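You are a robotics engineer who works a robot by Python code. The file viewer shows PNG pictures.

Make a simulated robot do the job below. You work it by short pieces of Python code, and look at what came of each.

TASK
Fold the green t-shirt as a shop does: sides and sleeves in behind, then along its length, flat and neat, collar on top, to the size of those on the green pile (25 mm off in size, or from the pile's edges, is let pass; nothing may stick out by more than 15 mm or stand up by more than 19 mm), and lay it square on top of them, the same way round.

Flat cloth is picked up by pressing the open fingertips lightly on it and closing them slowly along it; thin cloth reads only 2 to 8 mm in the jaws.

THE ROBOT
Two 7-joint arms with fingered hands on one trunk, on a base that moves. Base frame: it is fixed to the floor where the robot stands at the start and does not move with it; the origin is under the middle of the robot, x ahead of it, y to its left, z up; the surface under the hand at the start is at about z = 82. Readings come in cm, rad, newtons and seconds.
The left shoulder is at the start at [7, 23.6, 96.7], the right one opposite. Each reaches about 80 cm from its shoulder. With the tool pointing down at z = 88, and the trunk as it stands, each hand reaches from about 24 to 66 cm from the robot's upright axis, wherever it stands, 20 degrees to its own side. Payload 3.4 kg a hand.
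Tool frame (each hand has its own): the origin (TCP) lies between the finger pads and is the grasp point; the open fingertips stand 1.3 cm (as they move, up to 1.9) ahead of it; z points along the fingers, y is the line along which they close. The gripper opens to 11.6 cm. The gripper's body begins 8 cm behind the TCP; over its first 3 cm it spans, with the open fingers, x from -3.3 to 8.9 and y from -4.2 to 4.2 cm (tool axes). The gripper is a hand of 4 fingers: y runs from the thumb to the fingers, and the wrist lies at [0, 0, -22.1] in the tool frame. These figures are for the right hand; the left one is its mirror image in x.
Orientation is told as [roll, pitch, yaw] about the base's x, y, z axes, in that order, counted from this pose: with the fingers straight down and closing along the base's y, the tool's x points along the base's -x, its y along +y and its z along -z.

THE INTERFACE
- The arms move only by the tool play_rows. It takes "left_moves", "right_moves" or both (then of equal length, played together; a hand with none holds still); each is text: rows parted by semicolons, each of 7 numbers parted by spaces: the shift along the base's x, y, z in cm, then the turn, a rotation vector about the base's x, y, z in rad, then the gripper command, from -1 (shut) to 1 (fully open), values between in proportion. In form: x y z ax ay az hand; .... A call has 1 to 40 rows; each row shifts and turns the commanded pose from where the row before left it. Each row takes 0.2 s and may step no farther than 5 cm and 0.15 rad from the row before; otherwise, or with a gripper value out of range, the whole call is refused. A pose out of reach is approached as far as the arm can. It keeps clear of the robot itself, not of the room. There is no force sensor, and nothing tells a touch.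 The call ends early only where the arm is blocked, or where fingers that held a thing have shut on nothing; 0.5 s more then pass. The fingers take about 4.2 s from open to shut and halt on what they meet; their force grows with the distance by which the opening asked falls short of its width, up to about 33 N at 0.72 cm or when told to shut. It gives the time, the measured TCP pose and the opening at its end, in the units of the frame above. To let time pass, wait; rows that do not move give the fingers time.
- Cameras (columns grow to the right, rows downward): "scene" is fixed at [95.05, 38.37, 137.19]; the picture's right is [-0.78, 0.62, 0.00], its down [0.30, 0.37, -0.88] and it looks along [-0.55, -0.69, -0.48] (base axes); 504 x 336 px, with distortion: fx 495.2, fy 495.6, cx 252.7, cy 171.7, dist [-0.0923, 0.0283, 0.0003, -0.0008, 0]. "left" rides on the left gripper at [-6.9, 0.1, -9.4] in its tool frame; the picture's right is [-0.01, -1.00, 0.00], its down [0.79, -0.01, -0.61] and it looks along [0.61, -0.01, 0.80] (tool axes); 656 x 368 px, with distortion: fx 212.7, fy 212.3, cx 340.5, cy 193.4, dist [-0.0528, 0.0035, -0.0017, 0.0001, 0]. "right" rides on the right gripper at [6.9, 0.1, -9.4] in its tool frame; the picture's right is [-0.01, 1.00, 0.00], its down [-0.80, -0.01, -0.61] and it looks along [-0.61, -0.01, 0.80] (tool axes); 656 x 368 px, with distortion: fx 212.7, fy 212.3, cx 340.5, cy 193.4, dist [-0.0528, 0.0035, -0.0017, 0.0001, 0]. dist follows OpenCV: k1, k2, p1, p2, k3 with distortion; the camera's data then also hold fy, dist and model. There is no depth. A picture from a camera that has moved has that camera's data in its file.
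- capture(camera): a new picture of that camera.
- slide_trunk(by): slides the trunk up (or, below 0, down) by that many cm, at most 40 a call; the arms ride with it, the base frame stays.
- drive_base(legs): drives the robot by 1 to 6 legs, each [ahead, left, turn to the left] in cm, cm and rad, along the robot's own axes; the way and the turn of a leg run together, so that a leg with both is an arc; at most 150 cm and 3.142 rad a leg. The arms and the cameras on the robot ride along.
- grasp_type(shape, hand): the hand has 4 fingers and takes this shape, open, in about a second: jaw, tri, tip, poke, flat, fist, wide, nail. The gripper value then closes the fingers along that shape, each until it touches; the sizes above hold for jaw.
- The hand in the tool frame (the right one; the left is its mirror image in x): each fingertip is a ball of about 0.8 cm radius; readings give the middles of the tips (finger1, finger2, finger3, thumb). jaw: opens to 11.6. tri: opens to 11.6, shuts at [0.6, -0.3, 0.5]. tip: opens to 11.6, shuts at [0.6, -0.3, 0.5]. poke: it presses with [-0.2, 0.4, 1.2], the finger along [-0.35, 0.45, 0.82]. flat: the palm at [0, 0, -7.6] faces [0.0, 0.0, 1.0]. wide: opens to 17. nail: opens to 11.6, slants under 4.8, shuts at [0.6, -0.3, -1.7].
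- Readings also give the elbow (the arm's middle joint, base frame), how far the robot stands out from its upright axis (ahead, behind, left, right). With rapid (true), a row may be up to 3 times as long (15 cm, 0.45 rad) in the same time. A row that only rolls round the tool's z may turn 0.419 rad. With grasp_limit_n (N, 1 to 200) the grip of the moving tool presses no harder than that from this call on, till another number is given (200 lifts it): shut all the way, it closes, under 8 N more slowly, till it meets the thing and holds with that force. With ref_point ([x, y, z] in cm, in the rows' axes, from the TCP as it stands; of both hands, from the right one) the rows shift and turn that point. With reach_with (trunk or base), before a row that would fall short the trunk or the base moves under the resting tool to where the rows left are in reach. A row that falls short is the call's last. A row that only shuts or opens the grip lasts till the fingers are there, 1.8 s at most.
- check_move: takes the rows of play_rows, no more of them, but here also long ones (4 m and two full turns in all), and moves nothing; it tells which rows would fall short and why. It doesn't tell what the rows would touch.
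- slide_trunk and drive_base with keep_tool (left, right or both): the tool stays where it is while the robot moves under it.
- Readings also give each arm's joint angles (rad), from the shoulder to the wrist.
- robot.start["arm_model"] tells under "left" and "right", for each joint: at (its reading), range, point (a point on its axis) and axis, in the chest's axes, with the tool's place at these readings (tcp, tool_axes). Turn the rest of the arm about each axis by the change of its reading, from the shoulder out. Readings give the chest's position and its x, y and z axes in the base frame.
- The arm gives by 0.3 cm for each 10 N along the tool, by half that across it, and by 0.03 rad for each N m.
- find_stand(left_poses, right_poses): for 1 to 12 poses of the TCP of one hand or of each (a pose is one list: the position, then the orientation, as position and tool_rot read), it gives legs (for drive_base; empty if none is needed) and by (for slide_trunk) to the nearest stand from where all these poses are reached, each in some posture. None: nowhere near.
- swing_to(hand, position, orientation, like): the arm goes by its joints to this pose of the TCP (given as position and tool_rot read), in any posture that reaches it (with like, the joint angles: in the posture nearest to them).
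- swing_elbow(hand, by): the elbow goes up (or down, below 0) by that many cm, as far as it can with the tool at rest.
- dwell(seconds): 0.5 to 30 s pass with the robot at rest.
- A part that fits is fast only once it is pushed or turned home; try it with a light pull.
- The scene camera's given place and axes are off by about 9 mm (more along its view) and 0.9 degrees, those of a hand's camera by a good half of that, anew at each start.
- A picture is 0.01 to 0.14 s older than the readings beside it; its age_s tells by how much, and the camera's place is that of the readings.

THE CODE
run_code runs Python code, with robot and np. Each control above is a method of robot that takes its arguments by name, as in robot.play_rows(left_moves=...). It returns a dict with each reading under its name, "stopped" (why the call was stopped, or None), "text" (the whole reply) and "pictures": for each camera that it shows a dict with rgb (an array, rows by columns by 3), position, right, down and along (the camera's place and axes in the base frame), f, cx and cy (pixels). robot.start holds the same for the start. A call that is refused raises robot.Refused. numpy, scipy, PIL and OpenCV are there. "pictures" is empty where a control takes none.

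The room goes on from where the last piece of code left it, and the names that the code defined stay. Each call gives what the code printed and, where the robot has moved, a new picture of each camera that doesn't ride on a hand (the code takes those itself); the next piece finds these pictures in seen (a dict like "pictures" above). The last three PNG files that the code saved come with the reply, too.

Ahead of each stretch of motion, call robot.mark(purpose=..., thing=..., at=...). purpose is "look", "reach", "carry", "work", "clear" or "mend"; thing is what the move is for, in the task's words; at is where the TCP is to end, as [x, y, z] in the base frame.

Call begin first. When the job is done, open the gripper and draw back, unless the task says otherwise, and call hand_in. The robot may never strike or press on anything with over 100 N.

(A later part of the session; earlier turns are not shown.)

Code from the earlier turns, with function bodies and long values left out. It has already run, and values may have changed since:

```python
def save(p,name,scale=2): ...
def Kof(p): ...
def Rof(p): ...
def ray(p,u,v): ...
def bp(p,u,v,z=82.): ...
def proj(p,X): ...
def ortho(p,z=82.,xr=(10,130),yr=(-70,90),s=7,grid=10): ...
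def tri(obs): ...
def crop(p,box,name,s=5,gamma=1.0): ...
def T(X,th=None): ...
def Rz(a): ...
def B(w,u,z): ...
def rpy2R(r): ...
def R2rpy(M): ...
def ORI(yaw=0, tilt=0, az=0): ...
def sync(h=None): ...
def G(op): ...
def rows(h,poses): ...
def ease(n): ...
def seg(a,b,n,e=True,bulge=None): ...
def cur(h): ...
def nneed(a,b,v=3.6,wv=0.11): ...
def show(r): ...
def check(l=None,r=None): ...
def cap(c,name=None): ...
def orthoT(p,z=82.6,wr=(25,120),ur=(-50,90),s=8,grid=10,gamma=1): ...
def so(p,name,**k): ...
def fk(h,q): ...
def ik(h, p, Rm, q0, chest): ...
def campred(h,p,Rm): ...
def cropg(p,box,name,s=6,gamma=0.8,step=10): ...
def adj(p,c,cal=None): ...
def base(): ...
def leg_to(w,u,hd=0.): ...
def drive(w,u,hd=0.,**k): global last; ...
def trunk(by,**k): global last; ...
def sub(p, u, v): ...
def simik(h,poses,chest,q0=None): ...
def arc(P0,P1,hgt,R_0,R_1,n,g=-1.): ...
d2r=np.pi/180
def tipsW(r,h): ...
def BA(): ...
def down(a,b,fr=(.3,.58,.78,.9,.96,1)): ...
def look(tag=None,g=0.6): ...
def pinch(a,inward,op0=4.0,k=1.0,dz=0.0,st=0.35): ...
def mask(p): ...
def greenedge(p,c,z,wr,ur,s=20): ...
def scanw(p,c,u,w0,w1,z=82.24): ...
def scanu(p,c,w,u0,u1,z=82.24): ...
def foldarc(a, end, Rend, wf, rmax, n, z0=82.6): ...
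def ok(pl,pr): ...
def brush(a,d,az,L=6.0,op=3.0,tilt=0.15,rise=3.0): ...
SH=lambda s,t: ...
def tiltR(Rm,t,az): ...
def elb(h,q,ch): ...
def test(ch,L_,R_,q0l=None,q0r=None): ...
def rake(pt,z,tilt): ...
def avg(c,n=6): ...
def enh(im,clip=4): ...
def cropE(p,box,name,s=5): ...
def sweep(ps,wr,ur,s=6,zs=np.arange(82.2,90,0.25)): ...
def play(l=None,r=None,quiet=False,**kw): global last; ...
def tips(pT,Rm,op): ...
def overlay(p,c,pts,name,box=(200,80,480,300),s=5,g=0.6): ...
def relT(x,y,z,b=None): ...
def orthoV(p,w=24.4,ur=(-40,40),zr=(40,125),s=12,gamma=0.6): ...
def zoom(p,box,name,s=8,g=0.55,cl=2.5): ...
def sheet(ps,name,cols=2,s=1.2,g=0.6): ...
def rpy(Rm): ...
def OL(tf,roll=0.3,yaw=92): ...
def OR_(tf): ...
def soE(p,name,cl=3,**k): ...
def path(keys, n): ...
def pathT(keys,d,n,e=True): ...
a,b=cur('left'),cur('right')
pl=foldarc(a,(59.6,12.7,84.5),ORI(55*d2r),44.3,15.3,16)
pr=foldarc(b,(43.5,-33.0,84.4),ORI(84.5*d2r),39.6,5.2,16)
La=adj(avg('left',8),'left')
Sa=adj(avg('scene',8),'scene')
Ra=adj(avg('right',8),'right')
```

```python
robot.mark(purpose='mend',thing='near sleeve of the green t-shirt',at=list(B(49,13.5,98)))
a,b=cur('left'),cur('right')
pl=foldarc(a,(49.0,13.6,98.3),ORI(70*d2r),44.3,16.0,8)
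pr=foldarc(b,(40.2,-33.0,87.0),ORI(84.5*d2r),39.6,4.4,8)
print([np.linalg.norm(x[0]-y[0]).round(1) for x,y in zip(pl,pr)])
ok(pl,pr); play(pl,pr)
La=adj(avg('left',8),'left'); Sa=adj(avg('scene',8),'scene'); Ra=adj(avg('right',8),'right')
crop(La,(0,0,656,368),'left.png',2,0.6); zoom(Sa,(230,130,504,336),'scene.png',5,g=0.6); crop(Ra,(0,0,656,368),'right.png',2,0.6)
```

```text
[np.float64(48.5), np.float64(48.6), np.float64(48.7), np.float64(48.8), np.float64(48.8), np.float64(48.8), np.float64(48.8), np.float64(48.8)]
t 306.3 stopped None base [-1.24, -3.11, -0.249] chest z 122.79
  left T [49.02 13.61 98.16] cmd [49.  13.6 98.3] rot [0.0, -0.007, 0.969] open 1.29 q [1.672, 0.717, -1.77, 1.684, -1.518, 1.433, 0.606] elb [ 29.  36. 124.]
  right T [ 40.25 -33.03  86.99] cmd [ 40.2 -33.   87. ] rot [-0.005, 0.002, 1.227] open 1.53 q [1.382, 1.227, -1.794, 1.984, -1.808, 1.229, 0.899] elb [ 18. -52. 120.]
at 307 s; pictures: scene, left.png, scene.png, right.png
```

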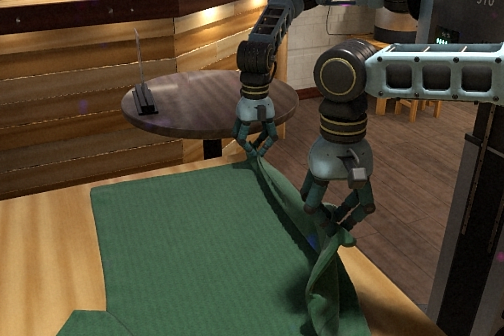

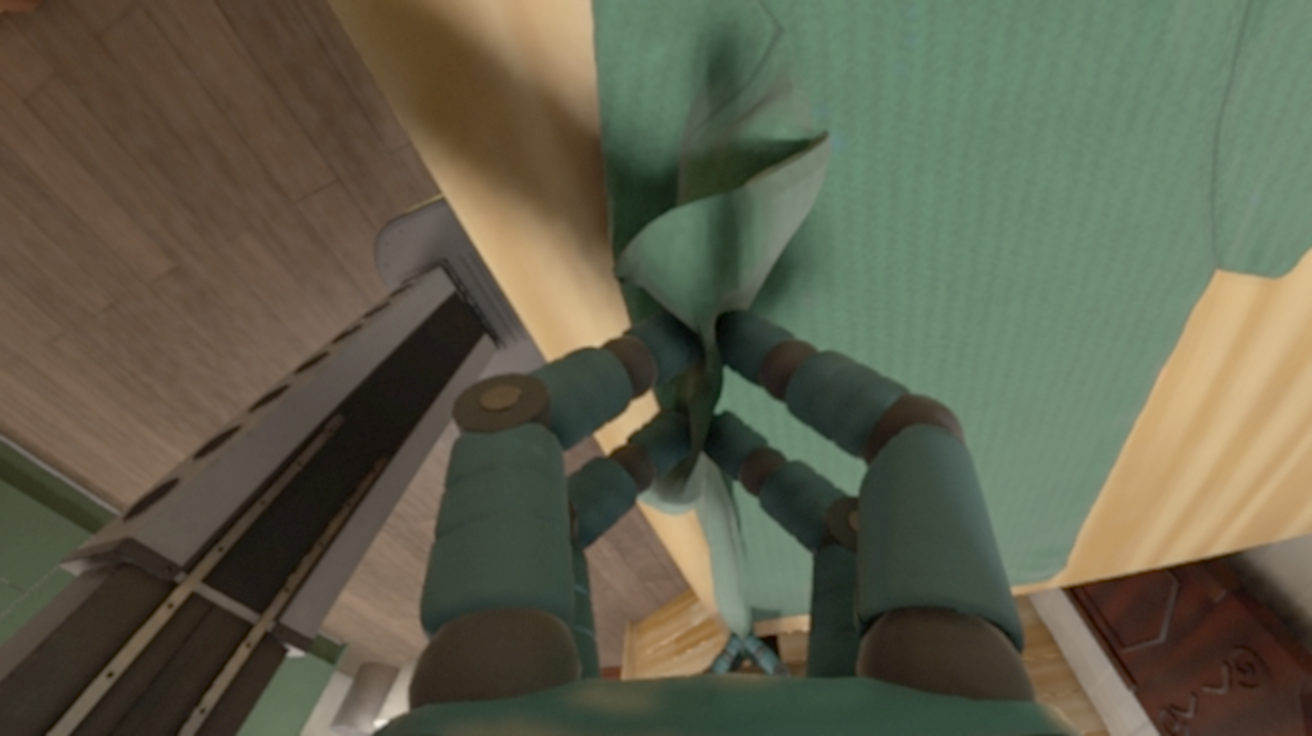

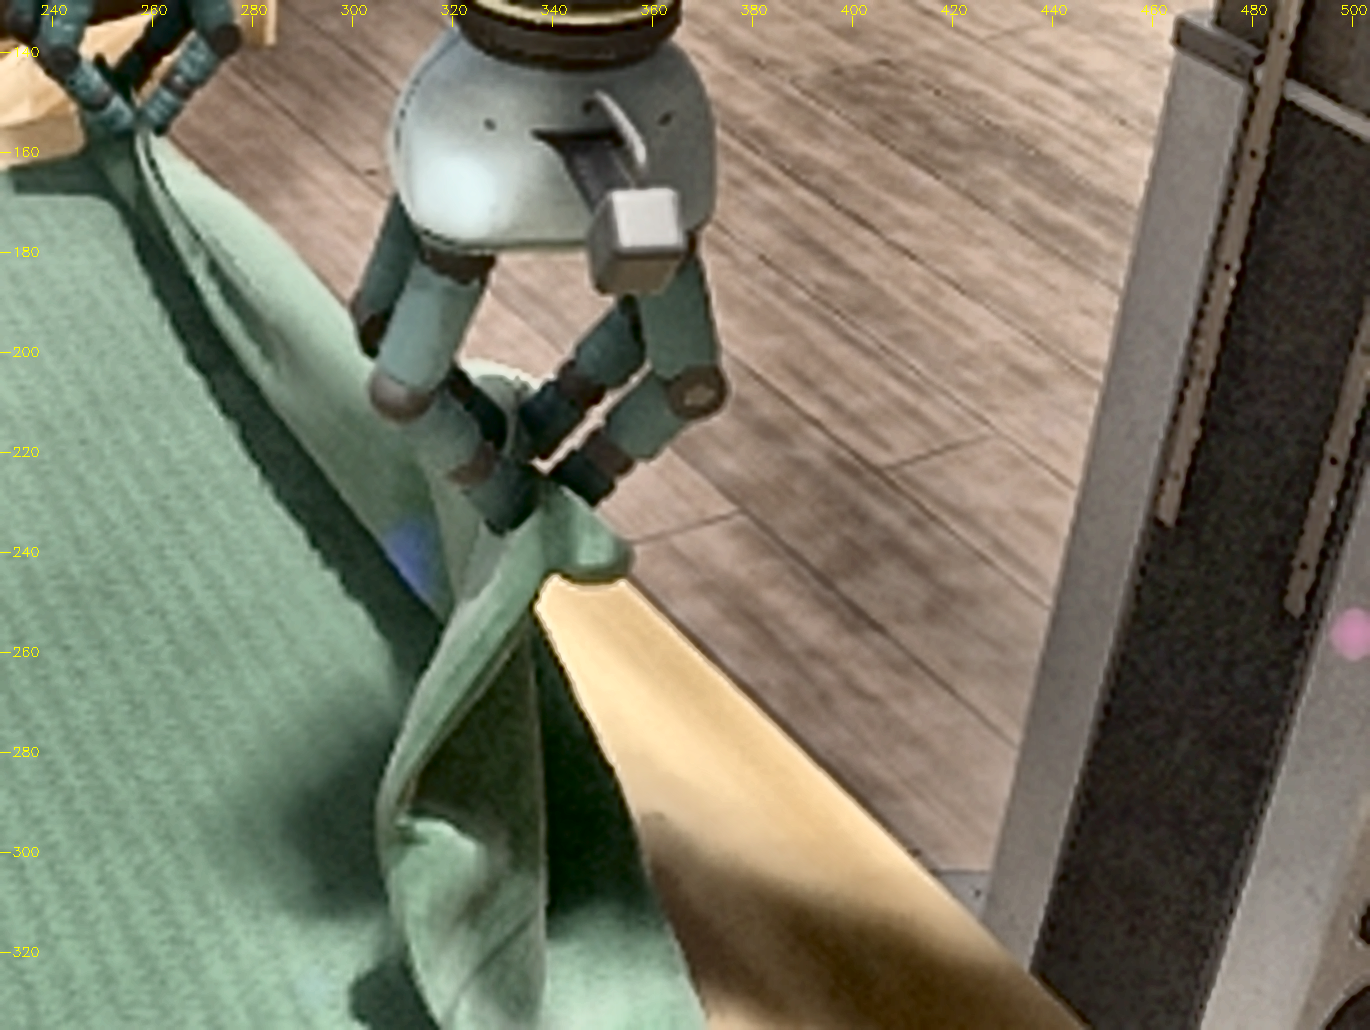

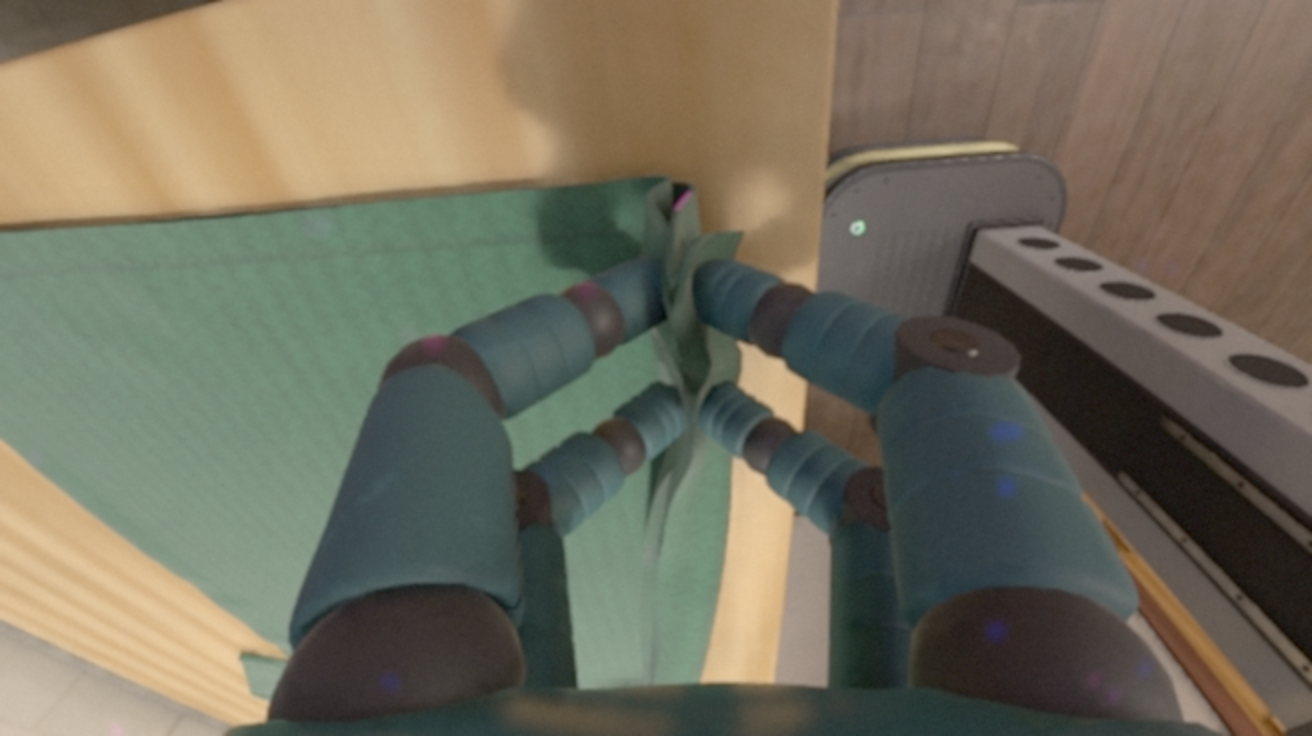

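```python
a,b=cur('left'),cur('right')
pl=seg(a,(B(42.0,12.2,100.8),tiltR(ORI(98*d2r),0.25,np.pi/2),-1.),7,bulge=[0,0,0.7])
pr=seg(b,(B(37.6,-33.6,86.6),ORI(84.5*d2r),-1.),7)
print([np.linalg.norm(x[0]-y[0]).round(1) for x,y in zip(pl,pr)])
ok(pl,pr); play(pl,pr)
La=adj(avg('left',8),'left'); Sa=adj(avg('scene',8),'scene'); Ra=adj(avg('right',8),'right')
crop(La,(0,0,656,368),'left.png',2,0.6); zoom(Sa,(230,130,504,336),'scene.png',5,g=0.6); crop(Ra,(0,0,656,368),'right.png',2,0.6)
```

```text
[np.float64(48.7), np.float64(48.7), np.float64(48.6), np.float64(48.5), np.float64(48.4), np.float64(48.3), np.float64(48.2)]
t 308.6 stopped None base [-1.24, -3.11, -0.249] chest z 122.89
  left T [ 42.02  12.14 100.67] cmd [ 42.   12.2 100.8] rot [-0.033, -0.255, 1.463] open 1.29 q [1.789, 0.623, -1.829, 1.92, -1.524, 1.634, 1.407] elb [ 30.  34. 127.]
  right T [ 37.65 -33.68  86.58] cmd [ 37.6 -33.6  86.6] rot [-0.003, 0.002, 1.227] open 1.53 q [1.358, 1.307, -1.808, 2.073, -1.852, 1.211, 0.918] elb [ 16. -52. 120.]
at 309 s; pictures: scene, left.png, scene.png, right.png
```

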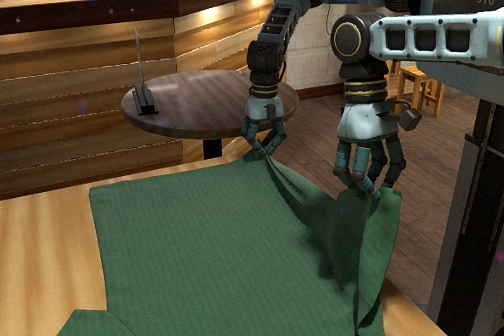

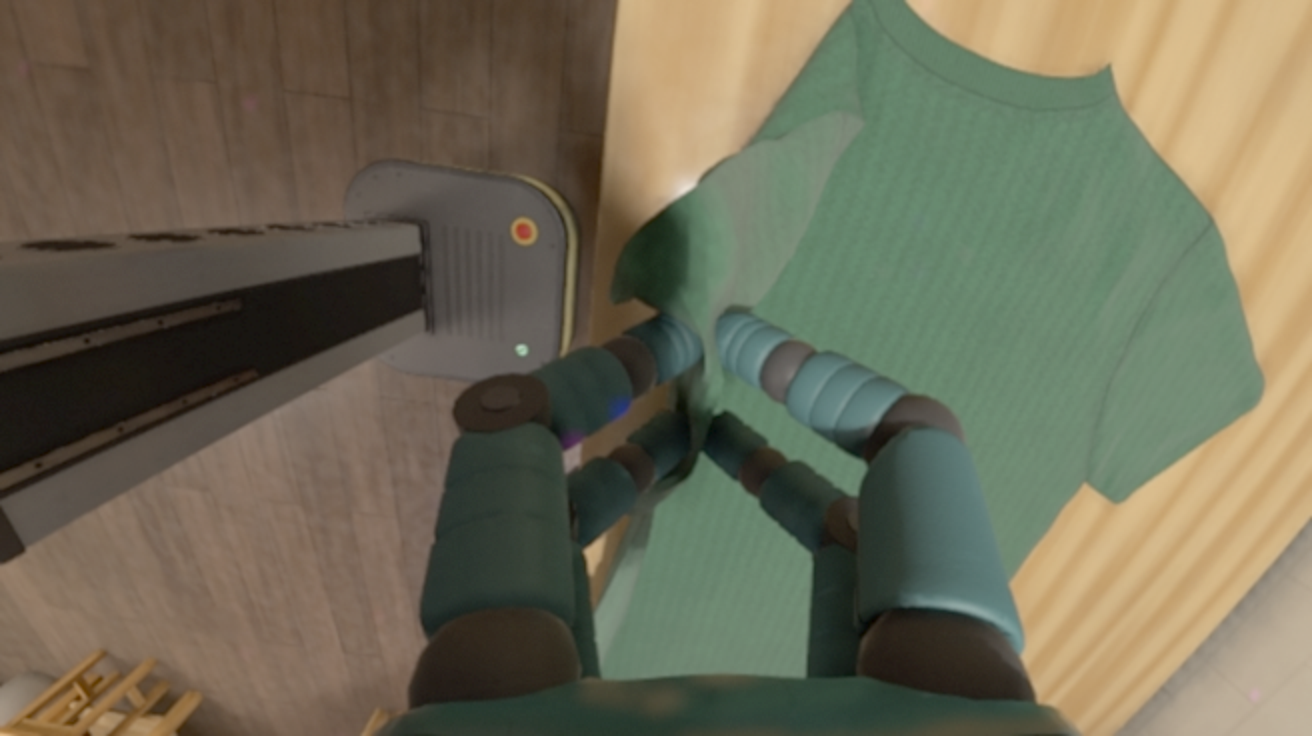

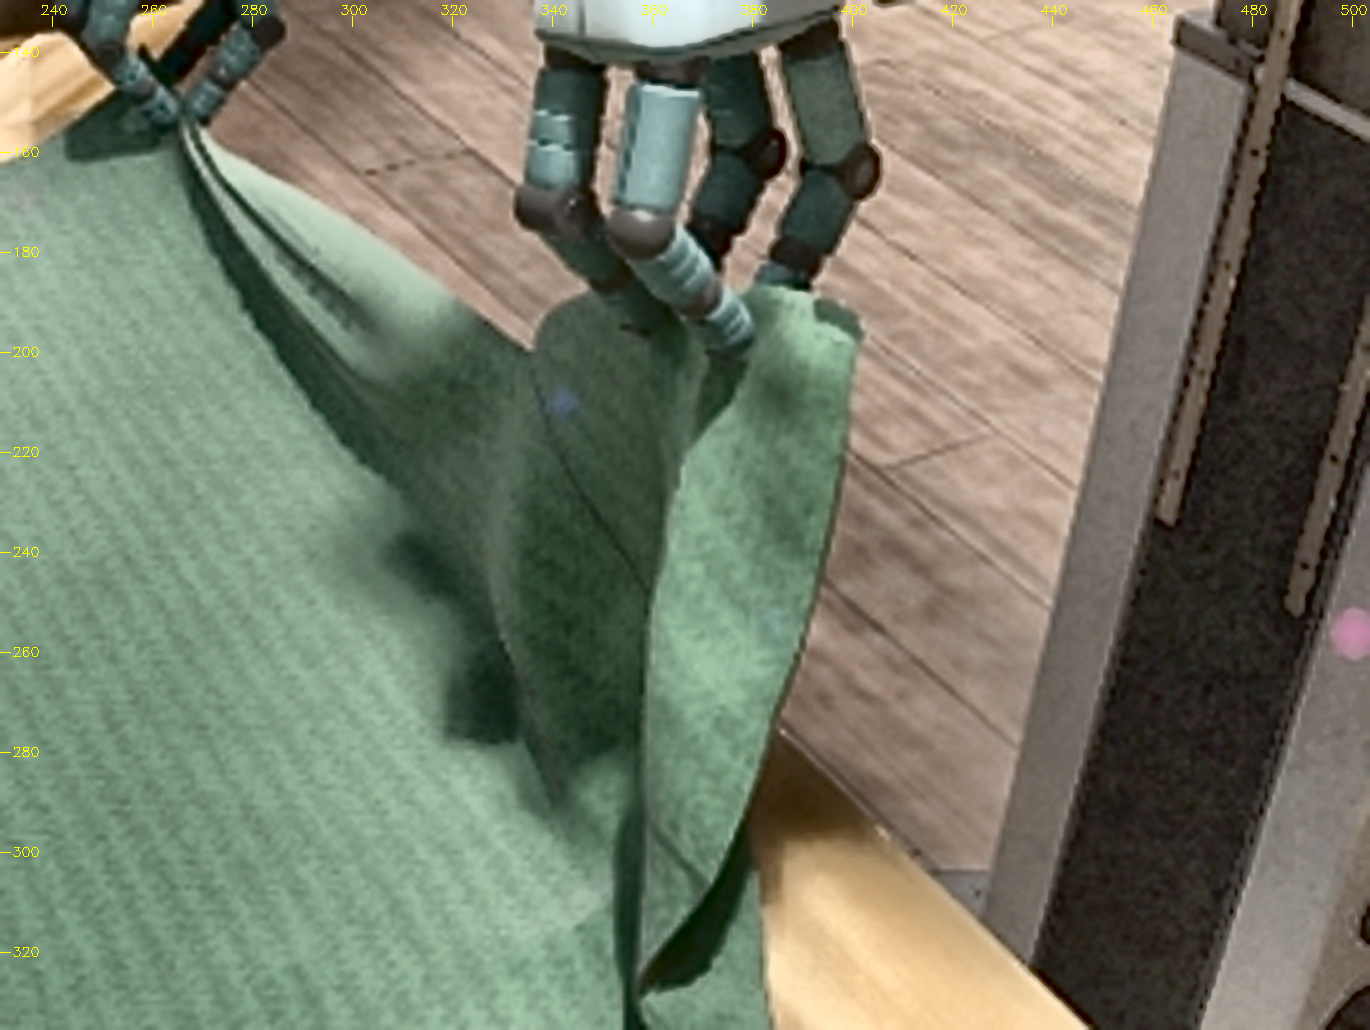

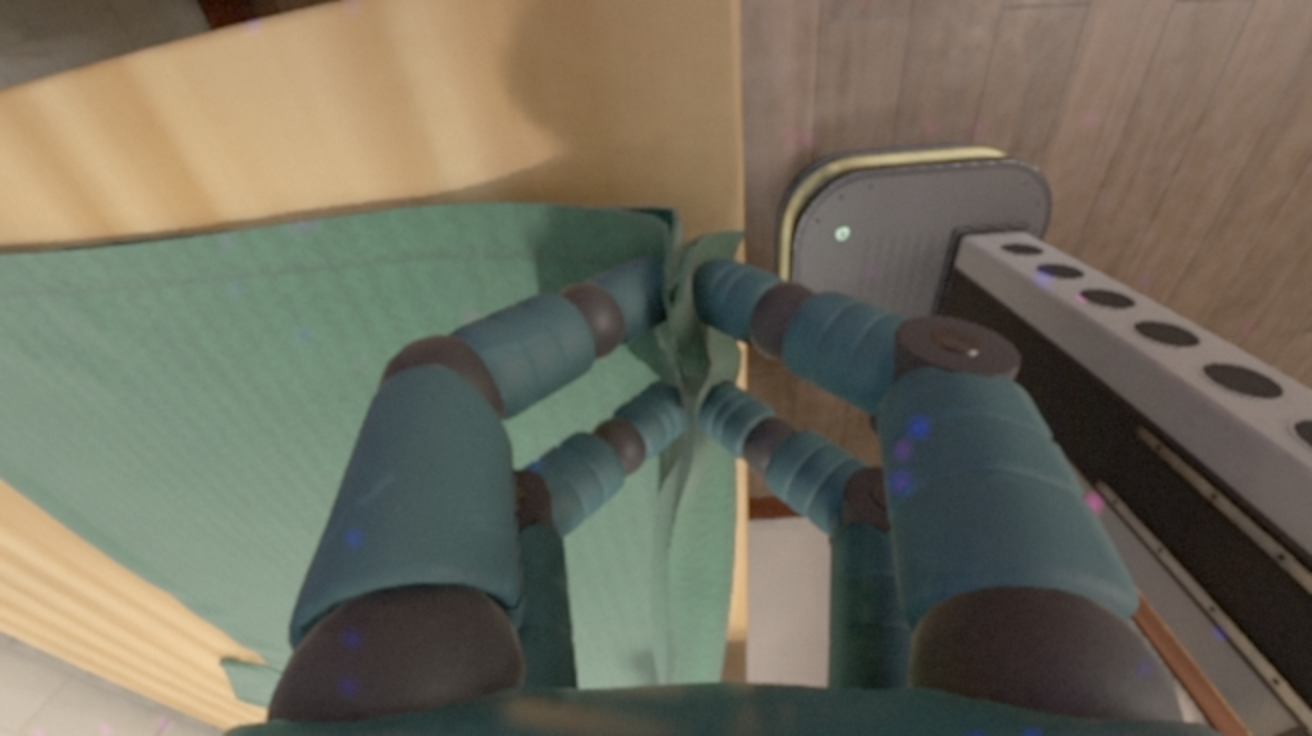

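```python
for n,px,z in [('fold corner?',(853,2),82.7),('fold edge',(800,78),82.7),('fold edge',(760,133),82.7),('near tip side',(905,2),82.4),('far tip',(1111,64),82.4),('far shoulder',(1213,220),82.3),('far sleeve tip',(1264,385),82.3),('far cuff low',(1121,503),82.3),('far armpit',(1087,483),82.3),('far side',(1012,583),82.3)]: print(n,T(bp(La,px[0]/2-.5,px[1]/2-.5,z)).round(2))
X,e=tri([(La,862/2,120/2),(Sa,230+640/5,130+995/5)]); print(T(X).round(1),e)
soE(La,'a.png',z=82.4,wr=(38,100),ur=(-8,38),s=20,gamma=0.6,grid=5)
```

```text
fold corner? [49.02 29.81 82.7 ]
fold edge [46.91 25.57 82.7 ]
fold edge [45.19 22.3  82.7 ]
near tip side [52.12 30.55 82.4 ]
far tip [66.35 30.42 82.4 ]
far shoulder [79.59 23.46 82.3 ]
far sleeve tip [94.08 12.28 82.3 ]
far cuff low [86.68 -1.14 82.3 ]
far armpit [81.54  0.64 82.3 ]
far side [ 80.16 -12.01  82.3 ]
[50.1 23.2 86.2] [array([0.2, 0.4]), array([0.3, 0.1])]
at 309 s; pictures: a.png
```

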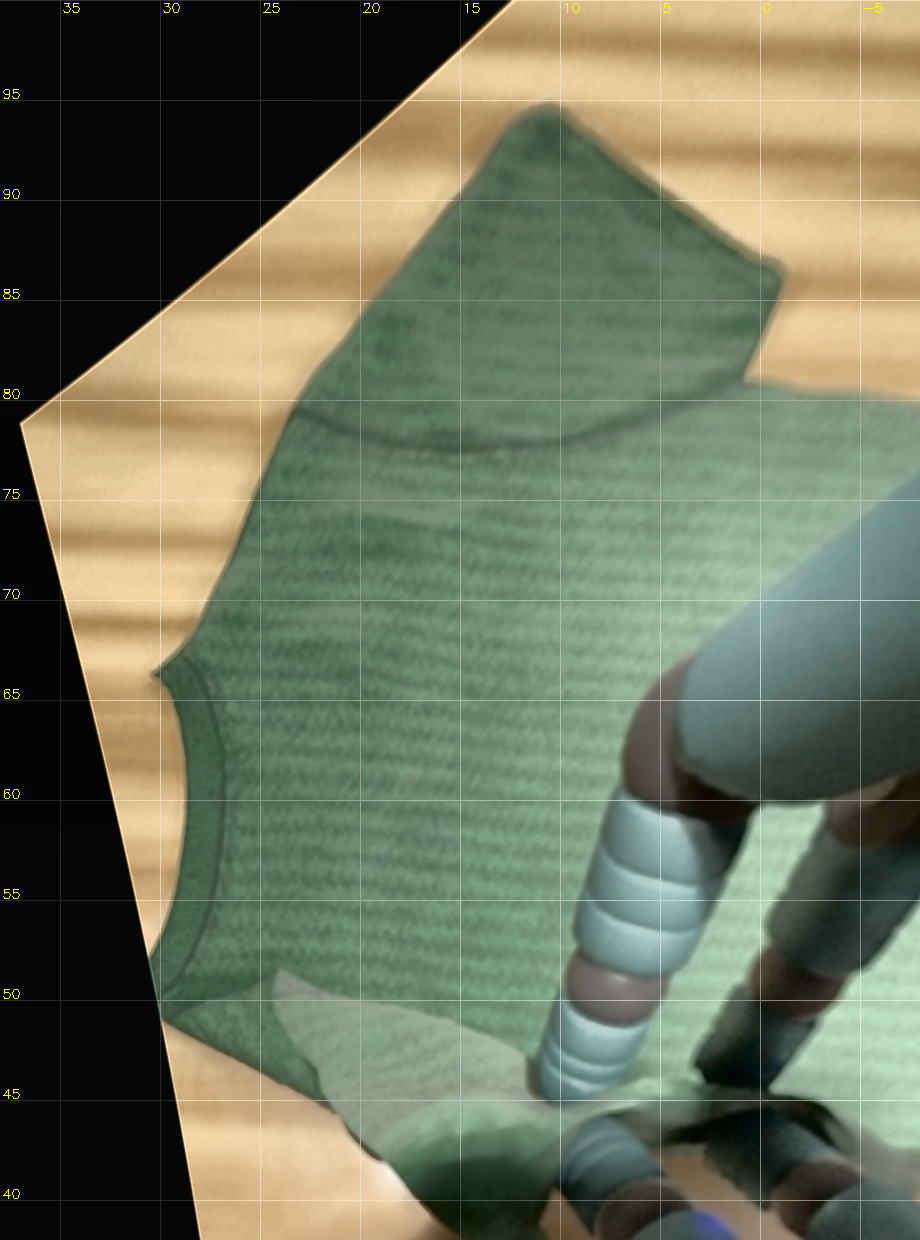

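```python
a,b=cur('left'),cur('right')
pl=seg(a,(B(30.2,15.2,87.0),OL(10,0.0,114),-1.),10,bulge=B(-2.2,0,1.6))
pr=seg(b,(B(36.2,-32.8,85.6),ORI(85*d2r),-1.),10)
print([np.linalg.norm(x[0]-y[0]).round(1) for x,y in zip(pl,pr)])
ok(pl,pr); play(pl,pr)
La=adj(avg('left',8),'left'); Sa=adj(avg('scene',8),'scene'); Ra=adj(avg('right',8),'right')
crop(La,(0,0,656,368),'left.png',2,0.6); soE(Sa,'a.png',z=82.3,wr=(28,100),ur=(-45,30),s=14,gamma=0.7); soE(La,'b.png',z=82.4,wr=(28,100),ur=(-5,45),s=16,gamma=0.6,grid=5)
```

```text
[np.float64(48.1), np.float64(48.0), np.float64(47.9), np.float64(47.9), np.float64(47.9), np.float64(48.0), np.float64(48.1), np.float64(48.2), np.float64(48.3), np.float64(48.4)]
t 311.6 stopped None base [-1.24, -3.11, -0.249] chest z 122.83
  left T [30.14 15.16 86.89] cmd [30.2 15.2 87. ] rot [-0.155, 0.07, 1.731] open 1.29 q [1.499, 1.058, -2.122, 2.466, -2.278, 1.225, 1.988] elb [ 22.  43. 120.]
  right T [ 36.25 -32.85  85.6 ] cmd [ 36.2 -32.8  85.6] rot [-0.004, 0.0, 1.236] open 1.53 q [1.33, 1.311, -1.824, 2.112, -1.897, 1.192, 0.956] elb [ 16. -52. 120.]
at 312 s; pictures: scene, left.png, a.png, b.png
```

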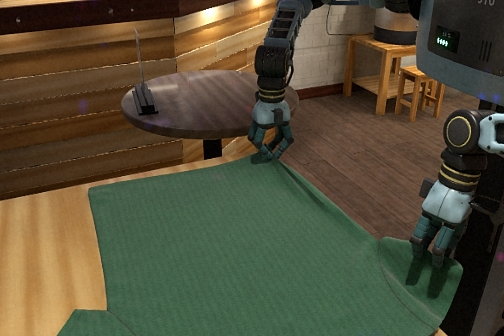

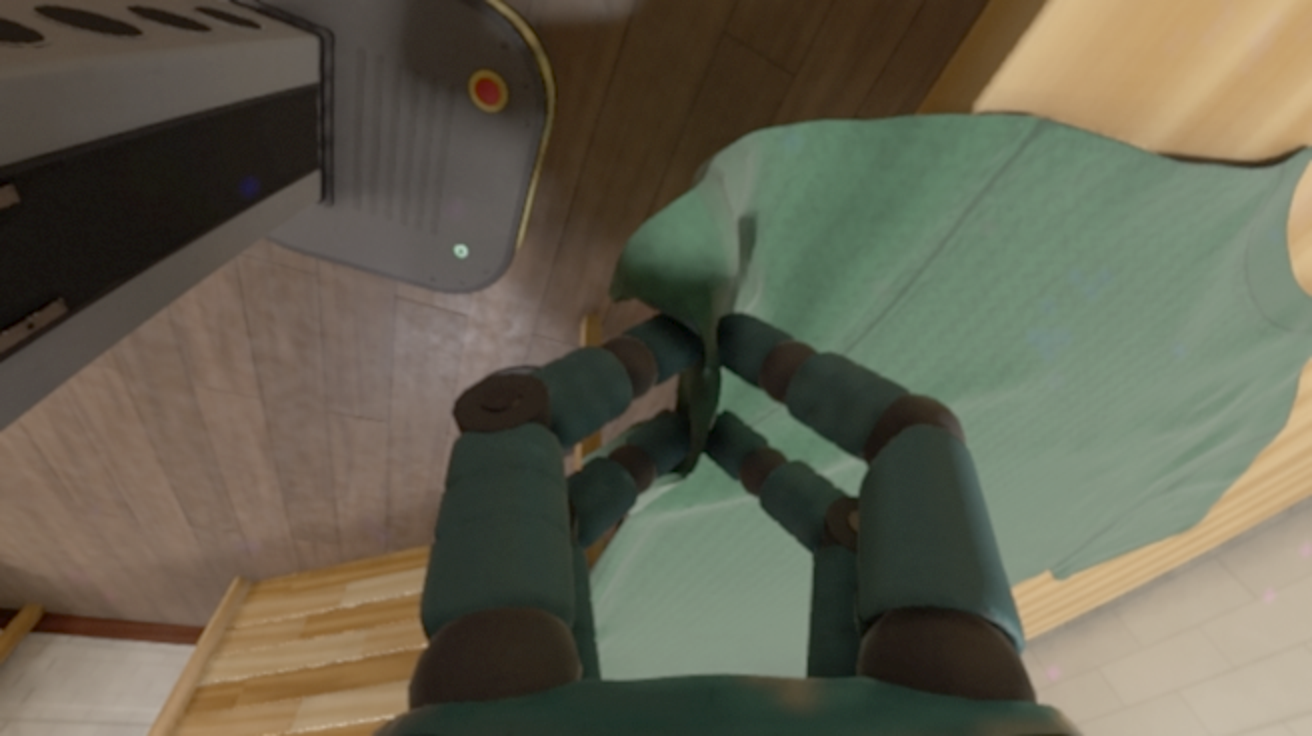

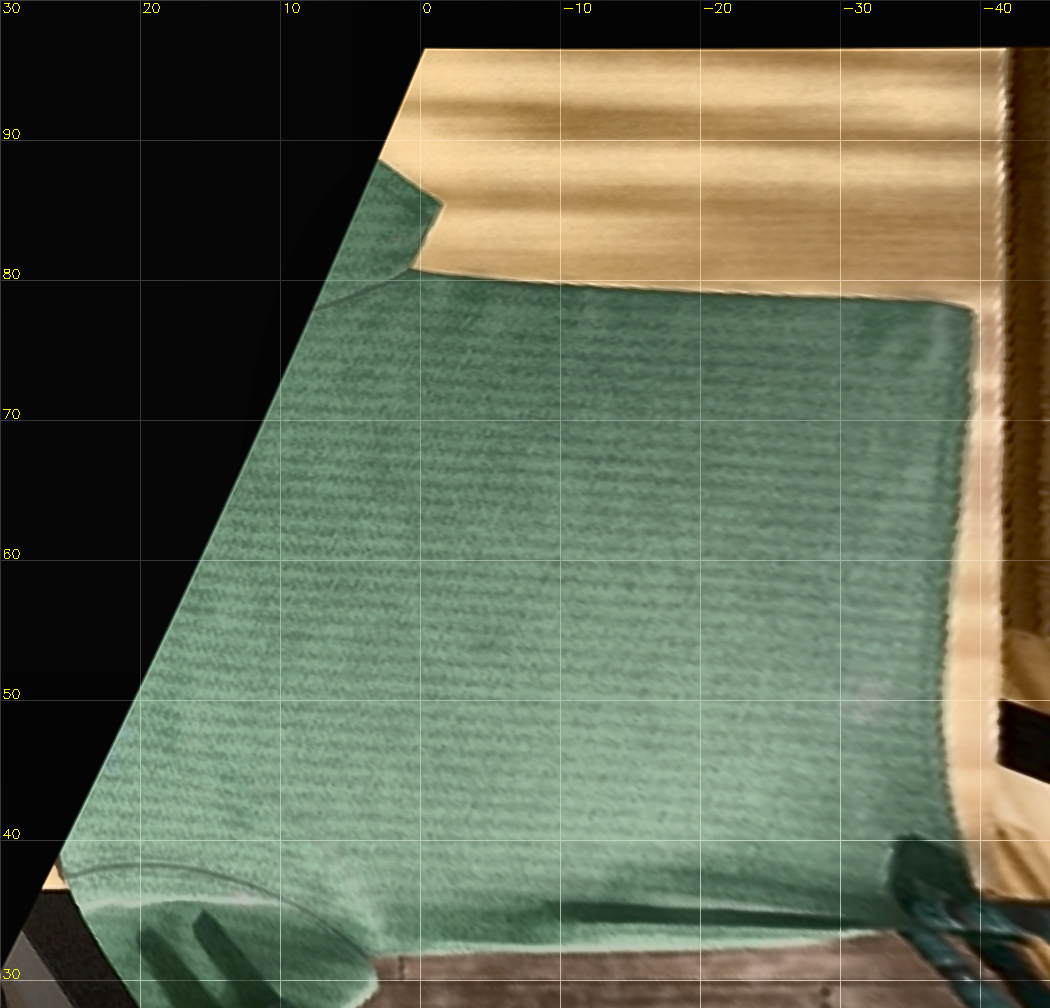

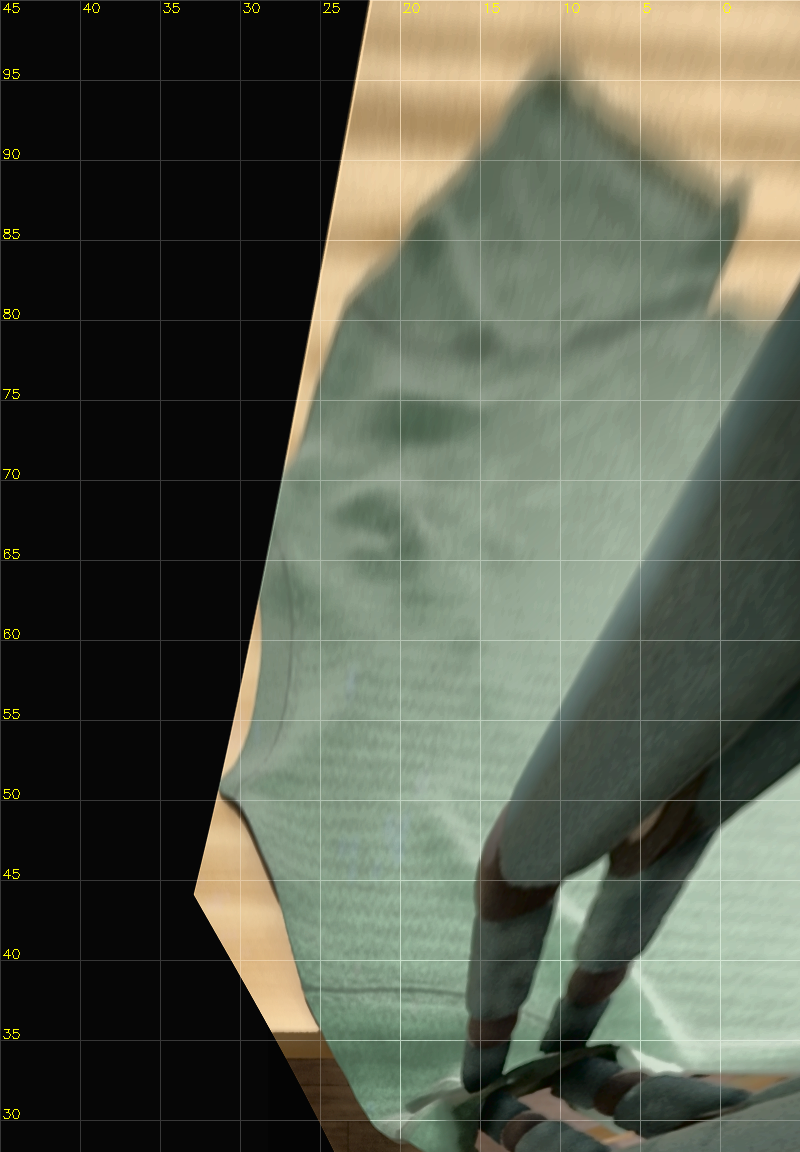

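```python
robot.mark(purpose='work',thing='fold the near side and sleeve of the green t-shirt in',at=list(B(59.2,11.5,85)))
a,b=cur('left'),cur('right')
pl=foldarc(a,(45.5,12.6,98.0),tiltR(ORI(88*d2r),0.3,np.pi/2),43.4,15.0,10)
pr=foldarc(b,(39.6,-33.6,86.2),ORI(85*d2r),39.4,4.0,10)
print([np.linalg.norm(x[0]-y[0]).round(1) for x,y in zip(pl,pr)])
ok(pl,pr); play(pl,pr)
La=adj(avg('left',8),'left'); Sa=adj(avg('scene',8),'scene'); Ra=adj(avg('right',8),'right')
crop(La,(0,0,656,368),'left.png',2,0.6); zoom(Sa,(230,130,504,336),'scene.png',5,g=0.6)
```

```text
[np.float64(48.3), np.float64(48.2), np.float64(48.1), np.float64(48.1), np.float64(48.0), np.float64(48.0), np.float64(48.0), np.float64(48.0), np.float64(48.0), np.float64(48.0)]
t 314.3 stopped None base [-1.24, -3.11, -0.249] chest z 122.86
  left T [45.44 12.52 97.83] cmd [45.5 12.6 98. ] rot [0.012, -0.302, 1.286] open 1.29 q [1.73, 0.539, -1.871, 1.752, -1.587, 1.613, 1.159] elb [ 31.  32. 126.]
  right T [ 39.61 -33.66  86.16] cmd [ 39.6 -33.6  86.2] rot [-0.004, 0.0, 1.236] open 1.53 q [1.388, 1.246, -1.834, 1.99, -1.82, 1.196, 0.883] elb [ 18. -52. 120.]
at 315 s; pictures: scene, left.png, scene.png
```

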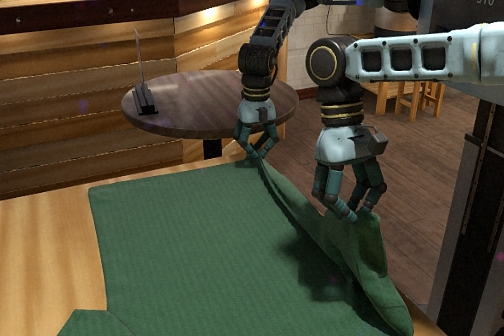

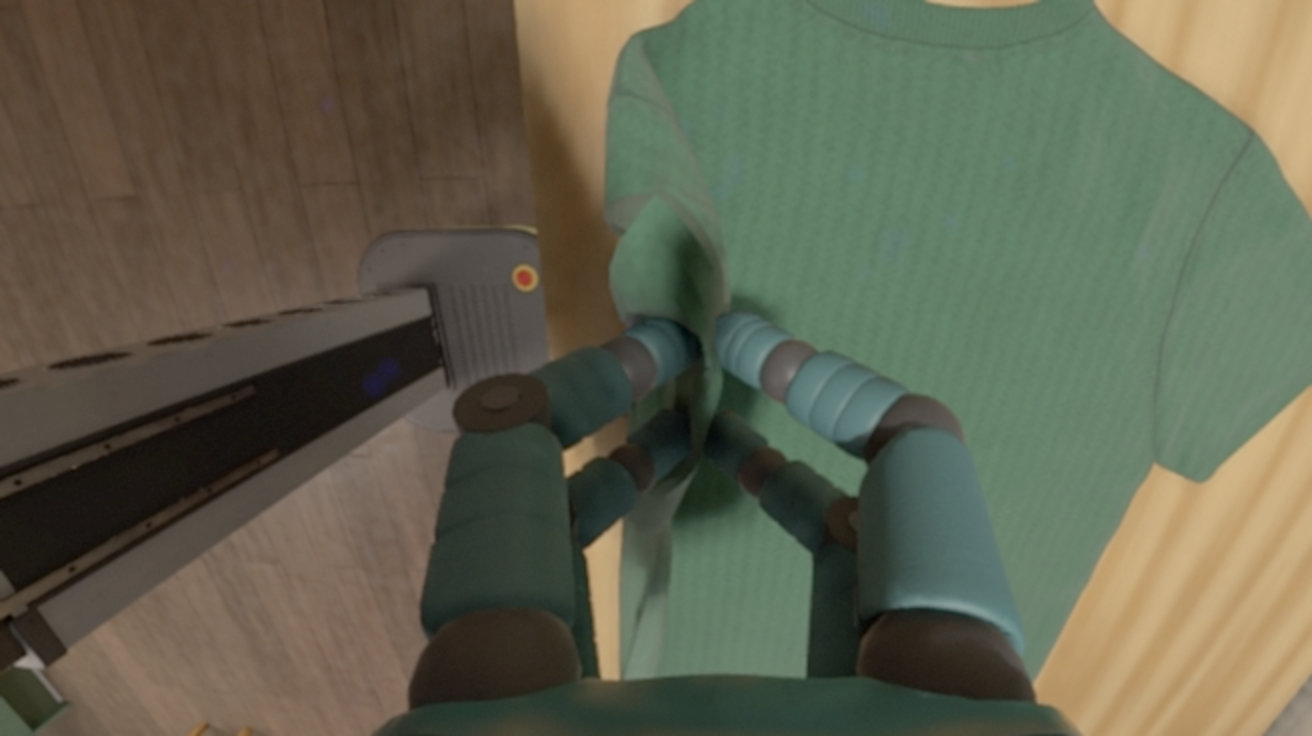

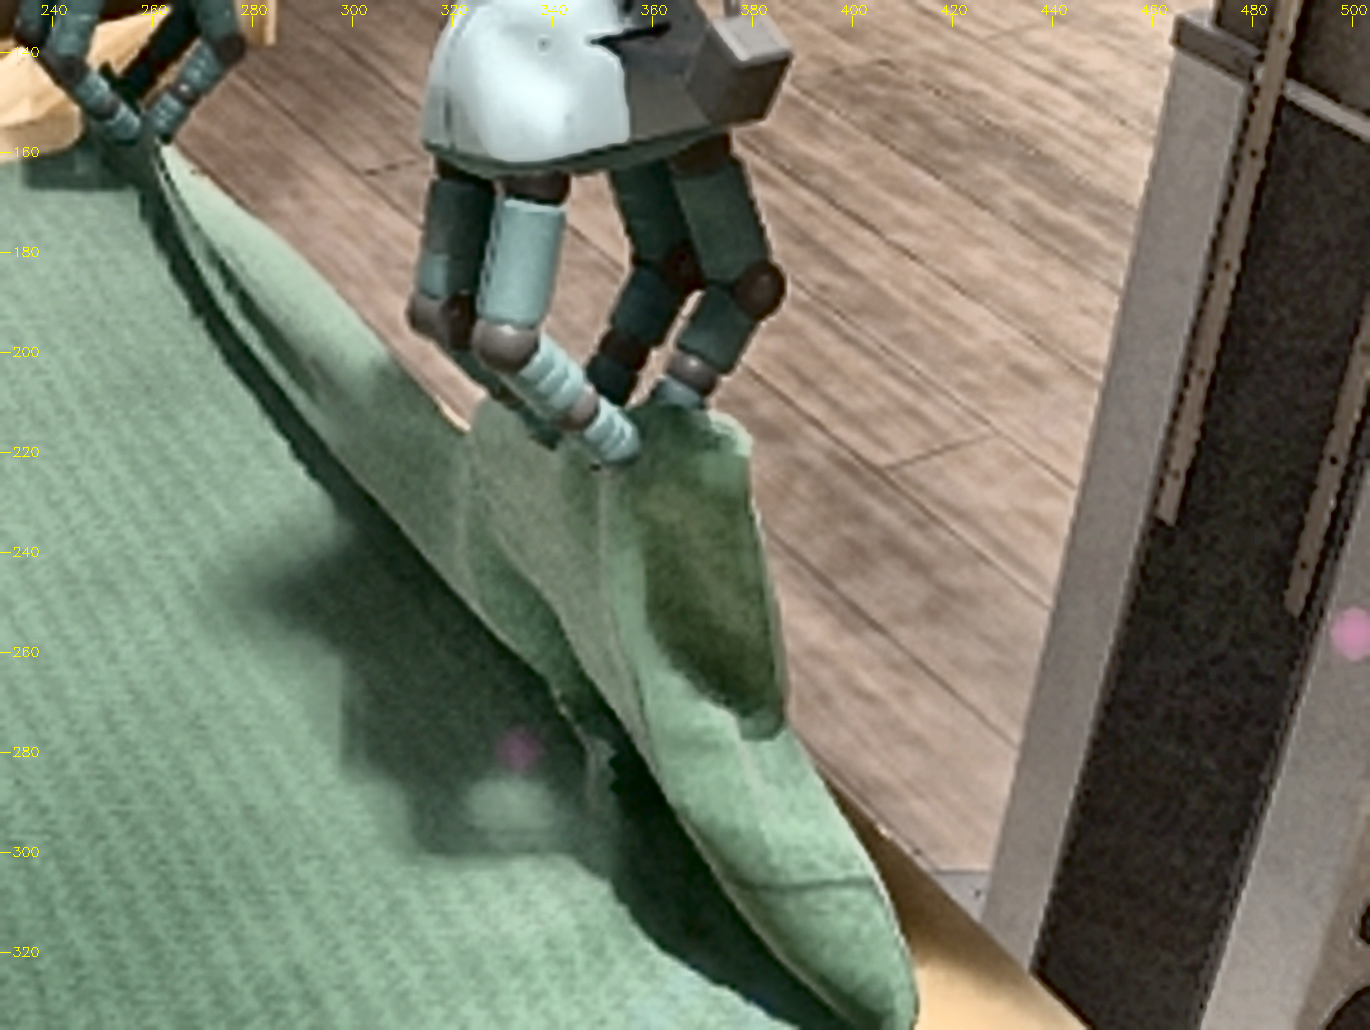

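```python
drive(13,-6,0.,keep_tool='both')
a,b=cur('left'),cur('right')
Rend=tiltR(ORI(50*d2r),38*d2r,145*d2r)
pl=foldarc(a,(55.0,11.8,93.6),tiltR(ORI(52*d2r),33*d2r,140*d2r),43.4,15.9,8)
pr=foldarc(b,(41.6,-33.7,85.5),tiltR(ORI(85*d2r),20*d2r,np.pi),39.4,3.7,8)
print([np.linalg.norm(x[0]-y[0]).round(1) for x,y in zip(pl,pr)])
ok(pl,pr); play(pl,pr)
La=adj(avg('left',8),'left'); Sa=adj(avg('scene',8),'scene'); Ra=adj(avg('right',8),'right')
crop(La,(0,0,656,368),'left.png',2,0.6); zoom(Sa,(200,130,474,336),'scene.png',5,g=0.6)
```

```text
t 318.3 stopped None base [11.06, -8.83, -0.253] chest z 122.76
  left T [45.49 12.69 97.89] cmd [45.49 12.69 97.89] rot [0.016, -0.304, 1.286] open 1.29 q [1.791, 0.789, -1.918, 2.33, -1.6, 1.632, 1.485] elb [ 41.  35. 126.]
  right T [ 39.74 -33.58  86.22] cmd [ 39.74 -33.58  86.22] rot [-0.005, 0.0, 1.236] open 1.53 q [1.257, 1.522, -1.897, 2.475, -2.115, 1.204, 1.143] elb [ 24. -57. 121.]
base T [12.912 -5.793 -0.001]
[np.float64(48.1), np.float64(48.1), np.float64(48.1), np.float64(48.2), np.float64(48.2), np.float64(48.1), np.float64(48.1), np.float64(48.1)]
t 320.6 stopped None base [11.05, -8.83, -0.253] chest z 122.76
  left T [55.02 11.8  93.58] cmd [55.  11.8 93.6] rot [0.574, -0.021, 0.653] open 1.29 q [1.571, 0.433, -1.897, 1.442, -1.361, 1.794, 0.333] elb [ 46.  27. 122.]
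  right T [ 41.63 -33.7   85.46] cmd [ 41.6 -33.7  85.5] rot [0.344, 0.026, 1.236] open 1.53 q [1.285, 1.258, -1.824, 2.119, -1.658, 1.389, 0.953] elb [ 30. -55. 119.]
at 321 s; pictures: scene, left.png, scene.png
```

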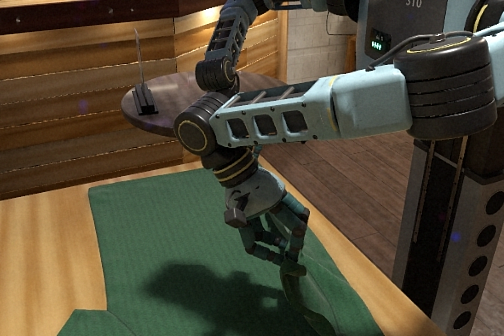

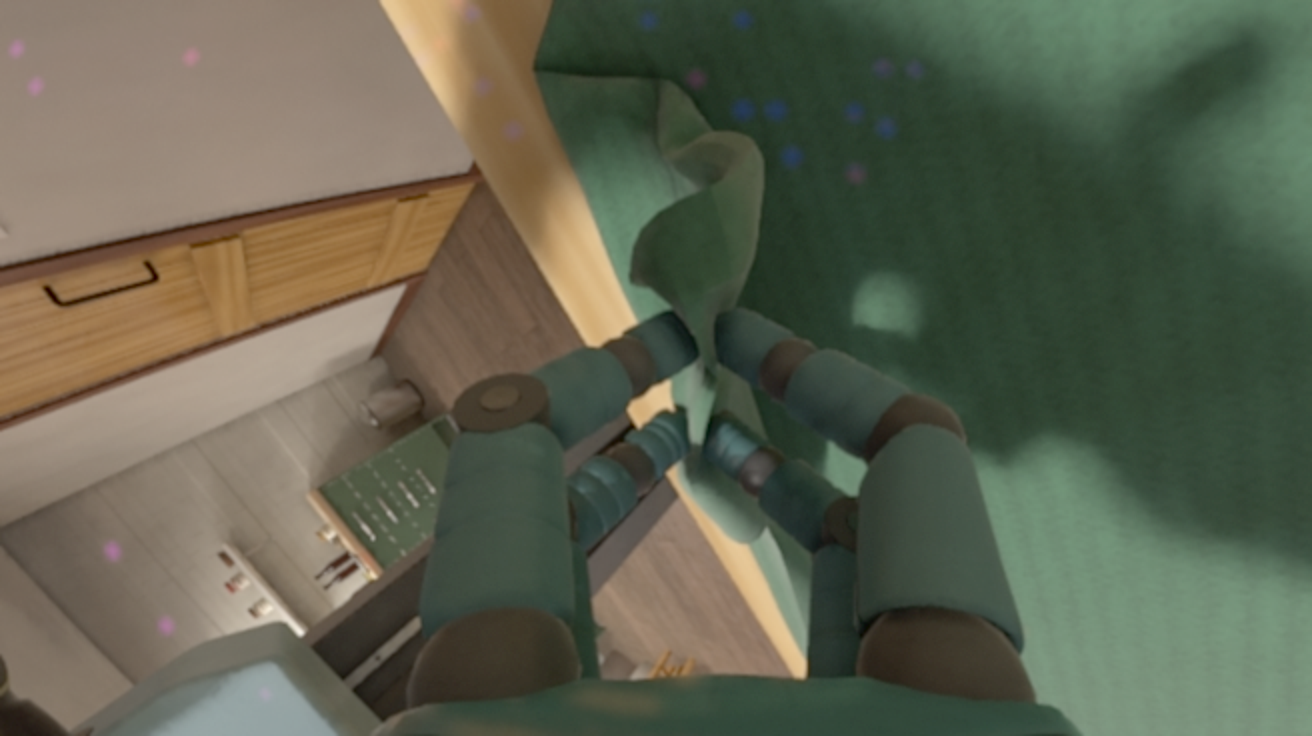

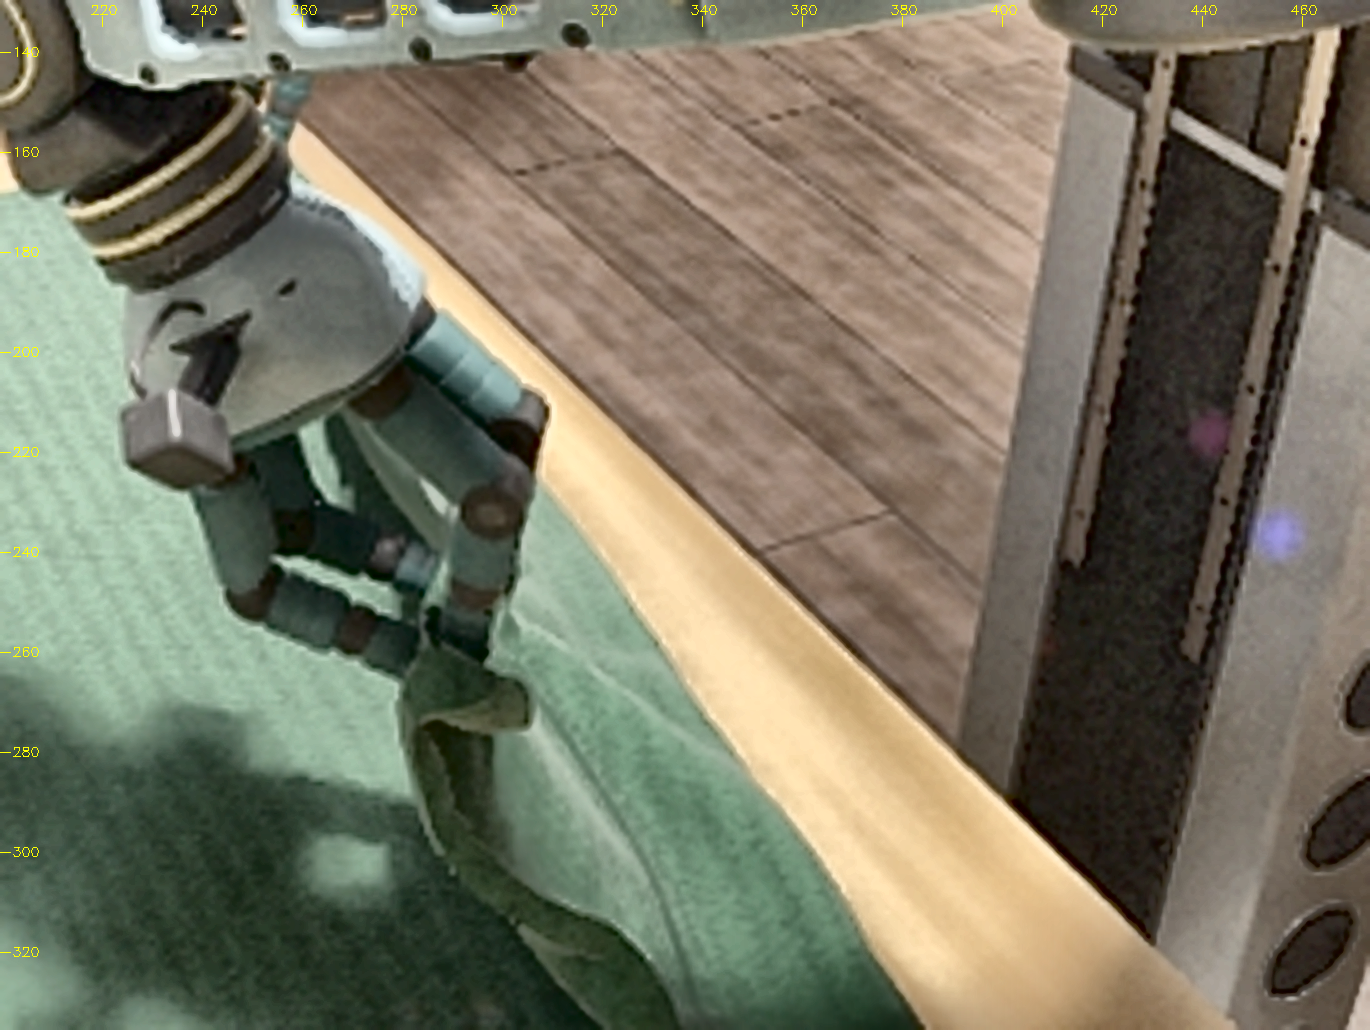

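```python
print('corner',T(bp(La,535/2,70/2,82.7)).round(1), 'edge',T(bp(La,630/2,300/2,82.9)).round(1), T(bp(La,803/2,670/2,82.9)).round(1))
a,b=cur('left'),cur('right')
pl=foldarc(a,(59.4,11.6,85.0),Rend,43.4,16.2,7)
pr=foldarc(b,(42.6,-33.7,84.6),tiltR(ORI(85*d2r),30*d2r,np.pi),39.4,3.7,7)
ok(pl,pr); play(pl,pr)
La=adj(avg('left',8),'left'); Sa=adj(avg('scene',8),'scene'); Ra=adj(avg('right',8),'right')
crop(La,(0,0,656,368),'left.png',2,0.55); zoom(Sa,(200,130,474,336),'scene.png',5,g=0.6); crop(Ra,(0,0,656,368),'right.png',2,0.6)
```

```text
corner [46.  29.1 82.7] edge [43.5 15.7 82.9] [ 38.6 -20.4  82.9]
t 323.0 stopped None base [11.05, -8.83, -0.253] chest z 122.76
  left T [59.49 11.57 84.93] cmd [59.4 11.6 85. ] rot [0.66, 0.056, 0.637] open 1.29 q [1.332, 0.101, -1.95, 0.726, -1.412, 1.785, -0.065] elb [ 46.  18. 115.]
  right T [ 42.62 -33.7   84.59] cmd [ 42.6 -33.7  84.6] rot [0.525, 0.045, 1.241] open 1.55 q [1.262, 1.107, -1.813, 1.888, -1.496, 1.494, 0.859] elb [ 34. -53. 118.]
at 324 s; pictures: scene, left.png, scene.png, right.png
```

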